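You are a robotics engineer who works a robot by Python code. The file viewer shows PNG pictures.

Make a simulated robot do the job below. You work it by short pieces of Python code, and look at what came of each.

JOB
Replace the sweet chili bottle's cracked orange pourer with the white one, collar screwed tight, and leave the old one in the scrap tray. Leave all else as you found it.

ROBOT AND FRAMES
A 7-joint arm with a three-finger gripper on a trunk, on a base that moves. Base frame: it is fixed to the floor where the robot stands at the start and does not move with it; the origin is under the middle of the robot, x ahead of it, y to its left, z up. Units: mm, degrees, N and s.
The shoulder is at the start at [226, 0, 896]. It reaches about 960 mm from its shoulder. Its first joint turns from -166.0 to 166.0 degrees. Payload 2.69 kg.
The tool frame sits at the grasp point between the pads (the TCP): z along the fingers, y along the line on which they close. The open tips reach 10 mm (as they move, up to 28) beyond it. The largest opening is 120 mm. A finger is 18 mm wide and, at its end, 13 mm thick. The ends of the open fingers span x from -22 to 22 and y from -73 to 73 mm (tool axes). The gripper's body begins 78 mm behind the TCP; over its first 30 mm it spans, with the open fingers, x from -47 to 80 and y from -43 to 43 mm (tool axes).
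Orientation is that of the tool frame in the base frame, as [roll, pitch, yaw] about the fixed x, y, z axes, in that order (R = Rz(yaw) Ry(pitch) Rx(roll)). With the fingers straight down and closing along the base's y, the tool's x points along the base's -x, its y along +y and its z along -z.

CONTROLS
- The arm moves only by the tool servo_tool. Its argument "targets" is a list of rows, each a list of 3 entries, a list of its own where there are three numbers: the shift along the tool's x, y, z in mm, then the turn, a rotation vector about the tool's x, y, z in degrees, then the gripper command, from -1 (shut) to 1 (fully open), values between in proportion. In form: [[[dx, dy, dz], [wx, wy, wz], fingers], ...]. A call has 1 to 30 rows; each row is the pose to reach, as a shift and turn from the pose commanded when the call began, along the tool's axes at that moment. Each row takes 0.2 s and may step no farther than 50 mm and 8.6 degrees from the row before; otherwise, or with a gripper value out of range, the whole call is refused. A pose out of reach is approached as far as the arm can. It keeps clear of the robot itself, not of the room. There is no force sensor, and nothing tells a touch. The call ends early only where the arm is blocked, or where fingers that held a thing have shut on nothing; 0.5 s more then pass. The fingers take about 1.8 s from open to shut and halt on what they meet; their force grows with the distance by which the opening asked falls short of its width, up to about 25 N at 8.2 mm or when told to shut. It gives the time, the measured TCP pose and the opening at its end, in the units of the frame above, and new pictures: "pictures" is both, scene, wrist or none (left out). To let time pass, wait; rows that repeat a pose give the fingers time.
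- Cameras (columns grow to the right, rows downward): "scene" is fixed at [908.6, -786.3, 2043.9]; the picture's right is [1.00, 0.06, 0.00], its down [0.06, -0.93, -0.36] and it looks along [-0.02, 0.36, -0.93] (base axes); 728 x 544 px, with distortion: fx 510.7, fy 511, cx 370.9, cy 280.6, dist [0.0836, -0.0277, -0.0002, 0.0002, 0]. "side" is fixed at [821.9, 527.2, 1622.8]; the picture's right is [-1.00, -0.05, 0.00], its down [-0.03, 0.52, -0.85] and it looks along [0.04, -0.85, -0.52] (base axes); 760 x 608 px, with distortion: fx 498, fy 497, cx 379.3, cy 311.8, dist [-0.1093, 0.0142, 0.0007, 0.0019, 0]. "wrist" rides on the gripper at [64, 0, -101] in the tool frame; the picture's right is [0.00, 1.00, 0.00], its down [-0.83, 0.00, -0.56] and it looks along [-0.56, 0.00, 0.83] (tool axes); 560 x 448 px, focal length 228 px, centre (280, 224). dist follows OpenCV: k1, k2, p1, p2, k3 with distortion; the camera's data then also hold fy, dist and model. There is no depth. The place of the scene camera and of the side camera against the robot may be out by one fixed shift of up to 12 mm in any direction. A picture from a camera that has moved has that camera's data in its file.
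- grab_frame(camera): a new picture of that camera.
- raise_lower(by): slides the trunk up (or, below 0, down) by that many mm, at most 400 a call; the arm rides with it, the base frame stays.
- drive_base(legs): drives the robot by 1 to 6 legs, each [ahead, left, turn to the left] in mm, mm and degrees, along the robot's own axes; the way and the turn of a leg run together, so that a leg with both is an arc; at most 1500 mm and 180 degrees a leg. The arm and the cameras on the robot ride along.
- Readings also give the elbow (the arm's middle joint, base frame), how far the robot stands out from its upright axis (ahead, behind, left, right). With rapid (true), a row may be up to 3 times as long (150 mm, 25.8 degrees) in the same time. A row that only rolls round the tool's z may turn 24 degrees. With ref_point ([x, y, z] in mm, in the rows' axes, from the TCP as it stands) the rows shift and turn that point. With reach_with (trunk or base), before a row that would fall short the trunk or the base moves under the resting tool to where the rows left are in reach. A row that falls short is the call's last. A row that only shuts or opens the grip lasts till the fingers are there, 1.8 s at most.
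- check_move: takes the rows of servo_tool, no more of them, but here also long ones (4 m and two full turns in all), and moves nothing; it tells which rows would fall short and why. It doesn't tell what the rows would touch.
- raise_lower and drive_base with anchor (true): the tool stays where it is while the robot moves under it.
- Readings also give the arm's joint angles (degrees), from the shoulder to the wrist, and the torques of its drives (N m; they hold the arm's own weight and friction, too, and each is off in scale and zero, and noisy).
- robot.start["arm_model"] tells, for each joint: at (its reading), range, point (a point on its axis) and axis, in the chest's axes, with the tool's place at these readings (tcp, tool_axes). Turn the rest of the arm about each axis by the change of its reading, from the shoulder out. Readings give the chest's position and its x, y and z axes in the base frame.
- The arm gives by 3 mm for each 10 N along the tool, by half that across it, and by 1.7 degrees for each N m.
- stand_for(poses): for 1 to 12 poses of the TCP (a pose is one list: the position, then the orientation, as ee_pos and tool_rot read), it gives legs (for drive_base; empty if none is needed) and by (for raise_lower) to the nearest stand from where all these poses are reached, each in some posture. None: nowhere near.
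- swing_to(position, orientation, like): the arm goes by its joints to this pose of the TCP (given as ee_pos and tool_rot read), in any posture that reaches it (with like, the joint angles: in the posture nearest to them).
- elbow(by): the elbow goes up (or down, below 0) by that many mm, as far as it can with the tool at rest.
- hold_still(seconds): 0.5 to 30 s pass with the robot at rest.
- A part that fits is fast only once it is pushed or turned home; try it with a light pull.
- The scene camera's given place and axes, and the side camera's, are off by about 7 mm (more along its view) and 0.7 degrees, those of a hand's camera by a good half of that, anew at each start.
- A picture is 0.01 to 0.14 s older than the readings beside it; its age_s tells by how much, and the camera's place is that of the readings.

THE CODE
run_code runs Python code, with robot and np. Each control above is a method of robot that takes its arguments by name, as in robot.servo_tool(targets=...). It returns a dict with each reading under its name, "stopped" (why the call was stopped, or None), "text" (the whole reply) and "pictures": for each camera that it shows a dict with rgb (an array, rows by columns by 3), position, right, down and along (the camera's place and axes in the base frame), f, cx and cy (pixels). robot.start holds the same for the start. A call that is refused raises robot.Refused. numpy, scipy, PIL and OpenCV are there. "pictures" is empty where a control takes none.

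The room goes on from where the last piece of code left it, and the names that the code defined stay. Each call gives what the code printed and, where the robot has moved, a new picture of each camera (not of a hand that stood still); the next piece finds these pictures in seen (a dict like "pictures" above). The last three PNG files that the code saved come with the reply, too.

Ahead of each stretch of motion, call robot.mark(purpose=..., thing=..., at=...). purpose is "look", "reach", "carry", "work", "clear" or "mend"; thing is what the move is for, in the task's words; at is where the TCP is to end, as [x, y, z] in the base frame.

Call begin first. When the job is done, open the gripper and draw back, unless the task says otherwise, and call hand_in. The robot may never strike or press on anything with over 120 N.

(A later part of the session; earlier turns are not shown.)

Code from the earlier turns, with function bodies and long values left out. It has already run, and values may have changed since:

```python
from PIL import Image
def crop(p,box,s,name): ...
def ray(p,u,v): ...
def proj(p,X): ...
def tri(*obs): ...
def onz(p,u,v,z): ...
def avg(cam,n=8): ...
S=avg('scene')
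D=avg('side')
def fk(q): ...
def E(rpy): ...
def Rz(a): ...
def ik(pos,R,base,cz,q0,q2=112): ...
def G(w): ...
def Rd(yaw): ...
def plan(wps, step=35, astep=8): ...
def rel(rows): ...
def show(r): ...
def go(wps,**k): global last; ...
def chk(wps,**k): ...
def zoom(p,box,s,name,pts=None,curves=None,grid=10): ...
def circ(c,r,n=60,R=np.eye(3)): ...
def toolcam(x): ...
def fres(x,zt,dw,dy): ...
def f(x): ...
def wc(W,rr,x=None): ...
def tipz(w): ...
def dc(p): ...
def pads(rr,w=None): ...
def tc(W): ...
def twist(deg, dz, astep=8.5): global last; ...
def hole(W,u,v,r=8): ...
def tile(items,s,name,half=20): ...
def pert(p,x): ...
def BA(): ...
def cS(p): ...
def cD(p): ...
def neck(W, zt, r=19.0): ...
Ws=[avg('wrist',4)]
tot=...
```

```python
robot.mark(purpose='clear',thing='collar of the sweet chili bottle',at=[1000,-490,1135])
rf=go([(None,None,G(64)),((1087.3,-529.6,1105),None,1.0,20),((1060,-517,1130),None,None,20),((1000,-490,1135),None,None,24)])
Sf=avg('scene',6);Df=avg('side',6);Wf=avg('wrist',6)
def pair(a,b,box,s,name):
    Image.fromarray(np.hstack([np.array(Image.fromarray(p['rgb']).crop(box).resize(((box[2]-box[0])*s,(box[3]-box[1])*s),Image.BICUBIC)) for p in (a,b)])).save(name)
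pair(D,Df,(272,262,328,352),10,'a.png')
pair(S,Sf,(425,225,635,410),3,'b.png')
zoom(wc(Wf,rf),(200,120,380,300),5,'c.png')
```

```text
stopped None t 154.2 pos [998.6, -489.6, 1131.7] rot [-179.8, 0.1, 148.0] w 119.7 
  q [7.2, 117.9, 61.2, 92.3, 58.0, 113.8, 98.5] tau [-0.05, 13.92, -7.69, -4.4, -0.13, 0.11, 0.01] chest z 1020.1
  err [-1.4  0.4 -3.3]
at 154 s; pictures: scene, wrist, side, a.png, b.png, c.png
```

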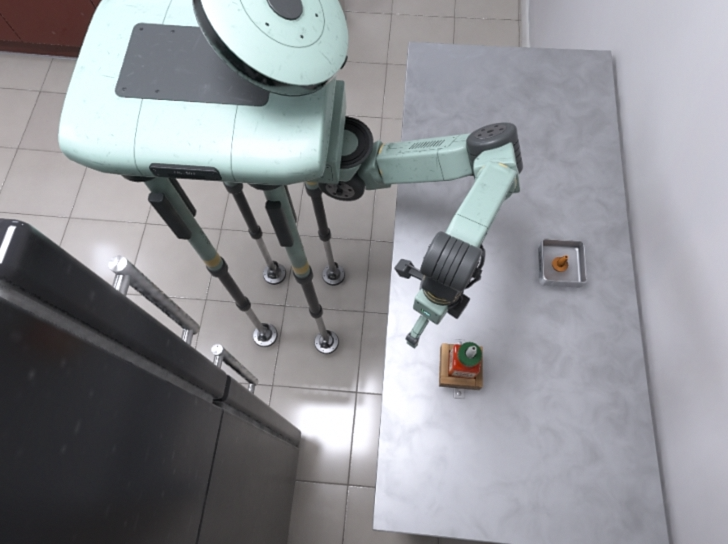

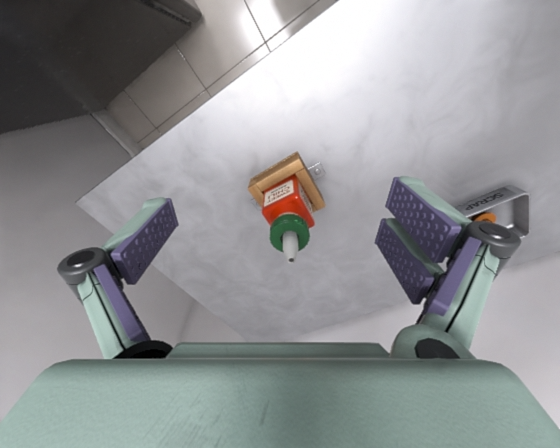

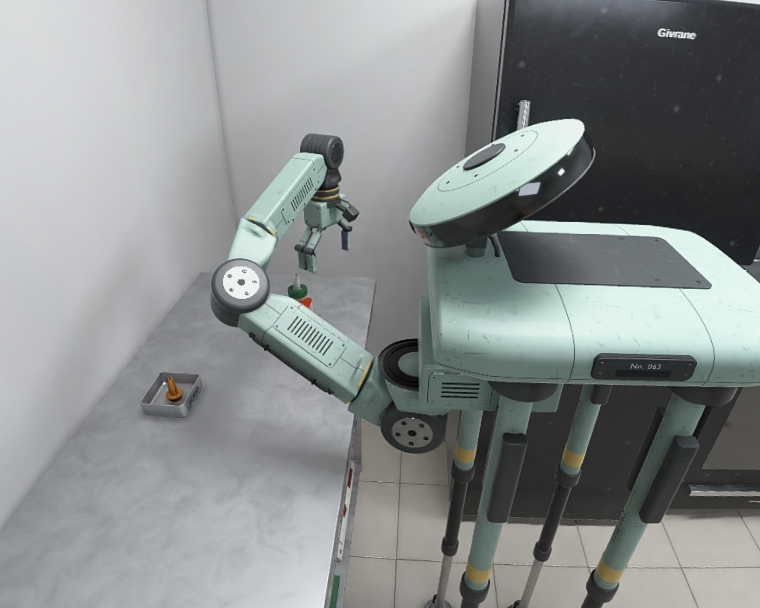

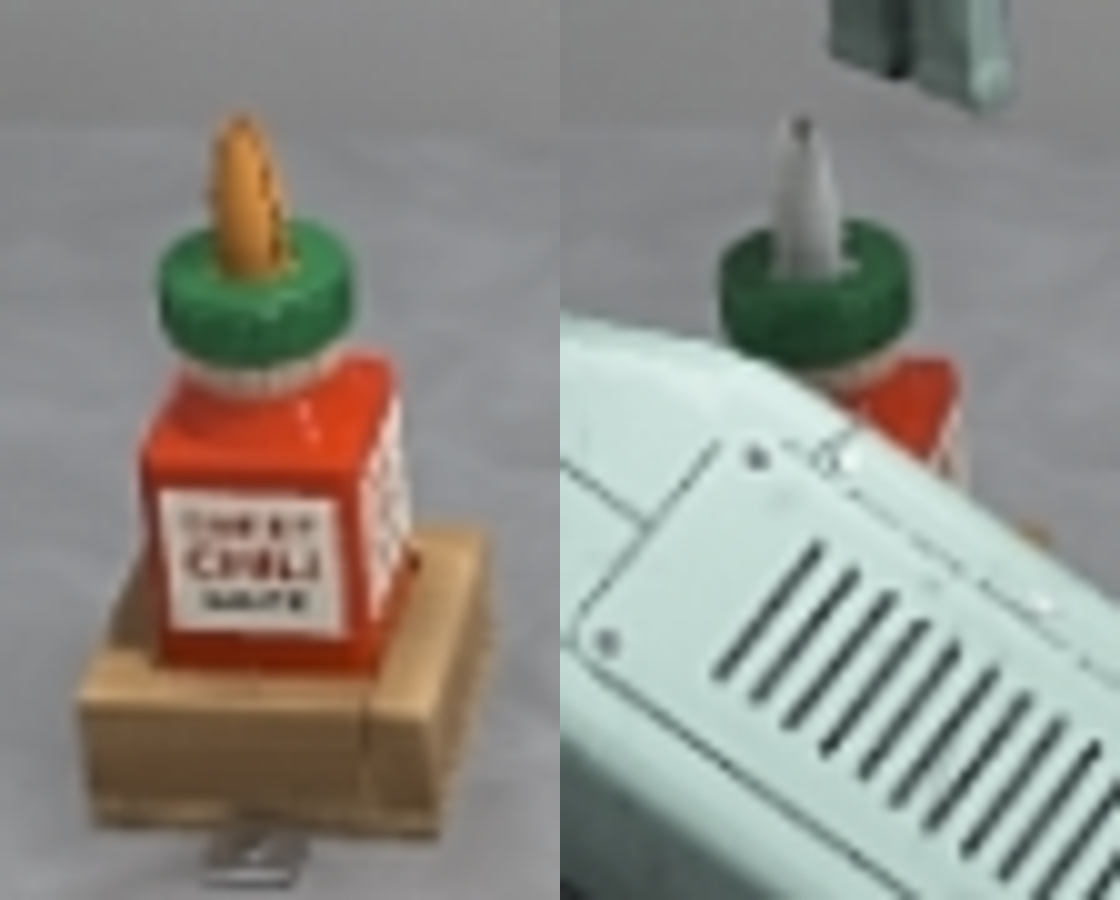

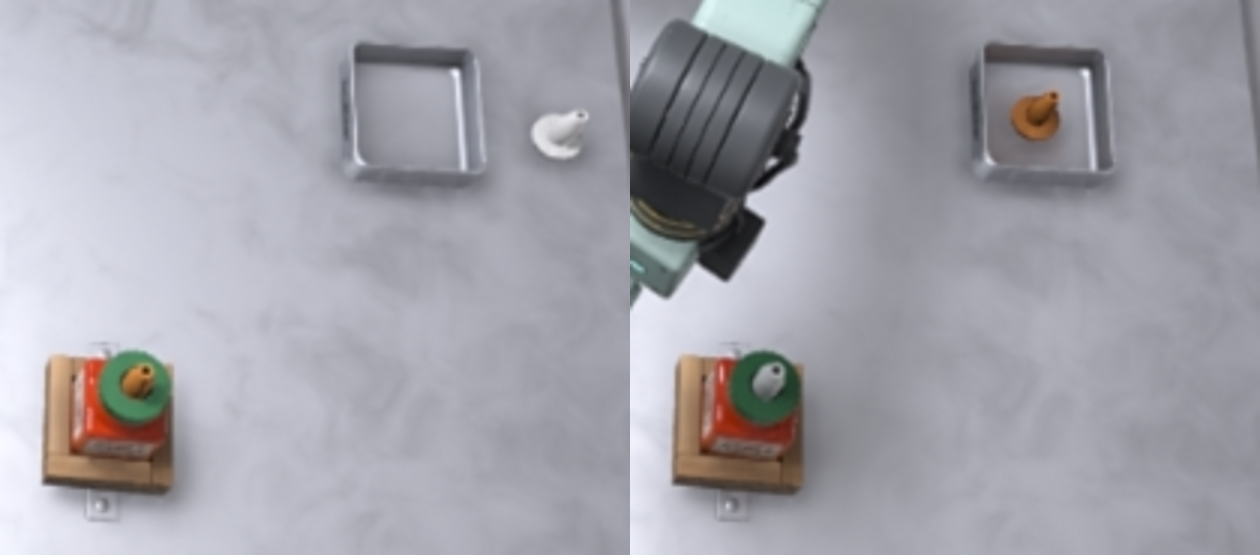

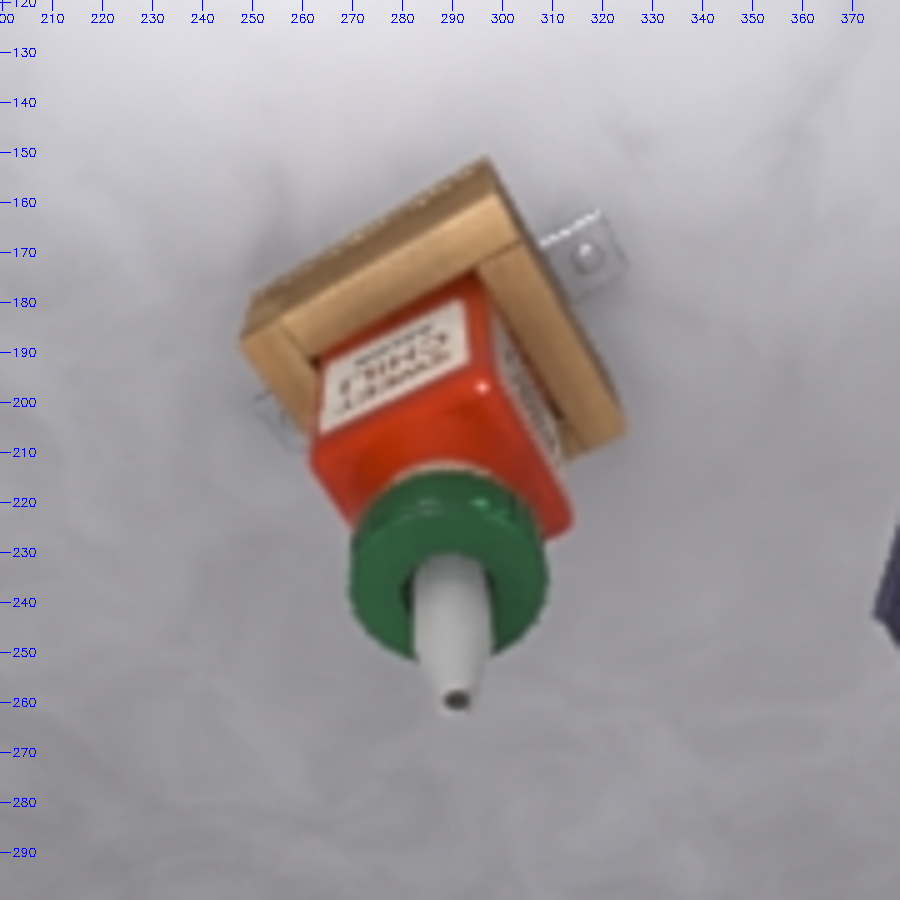

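Request:
hand_in()

```text
Handed in.
```

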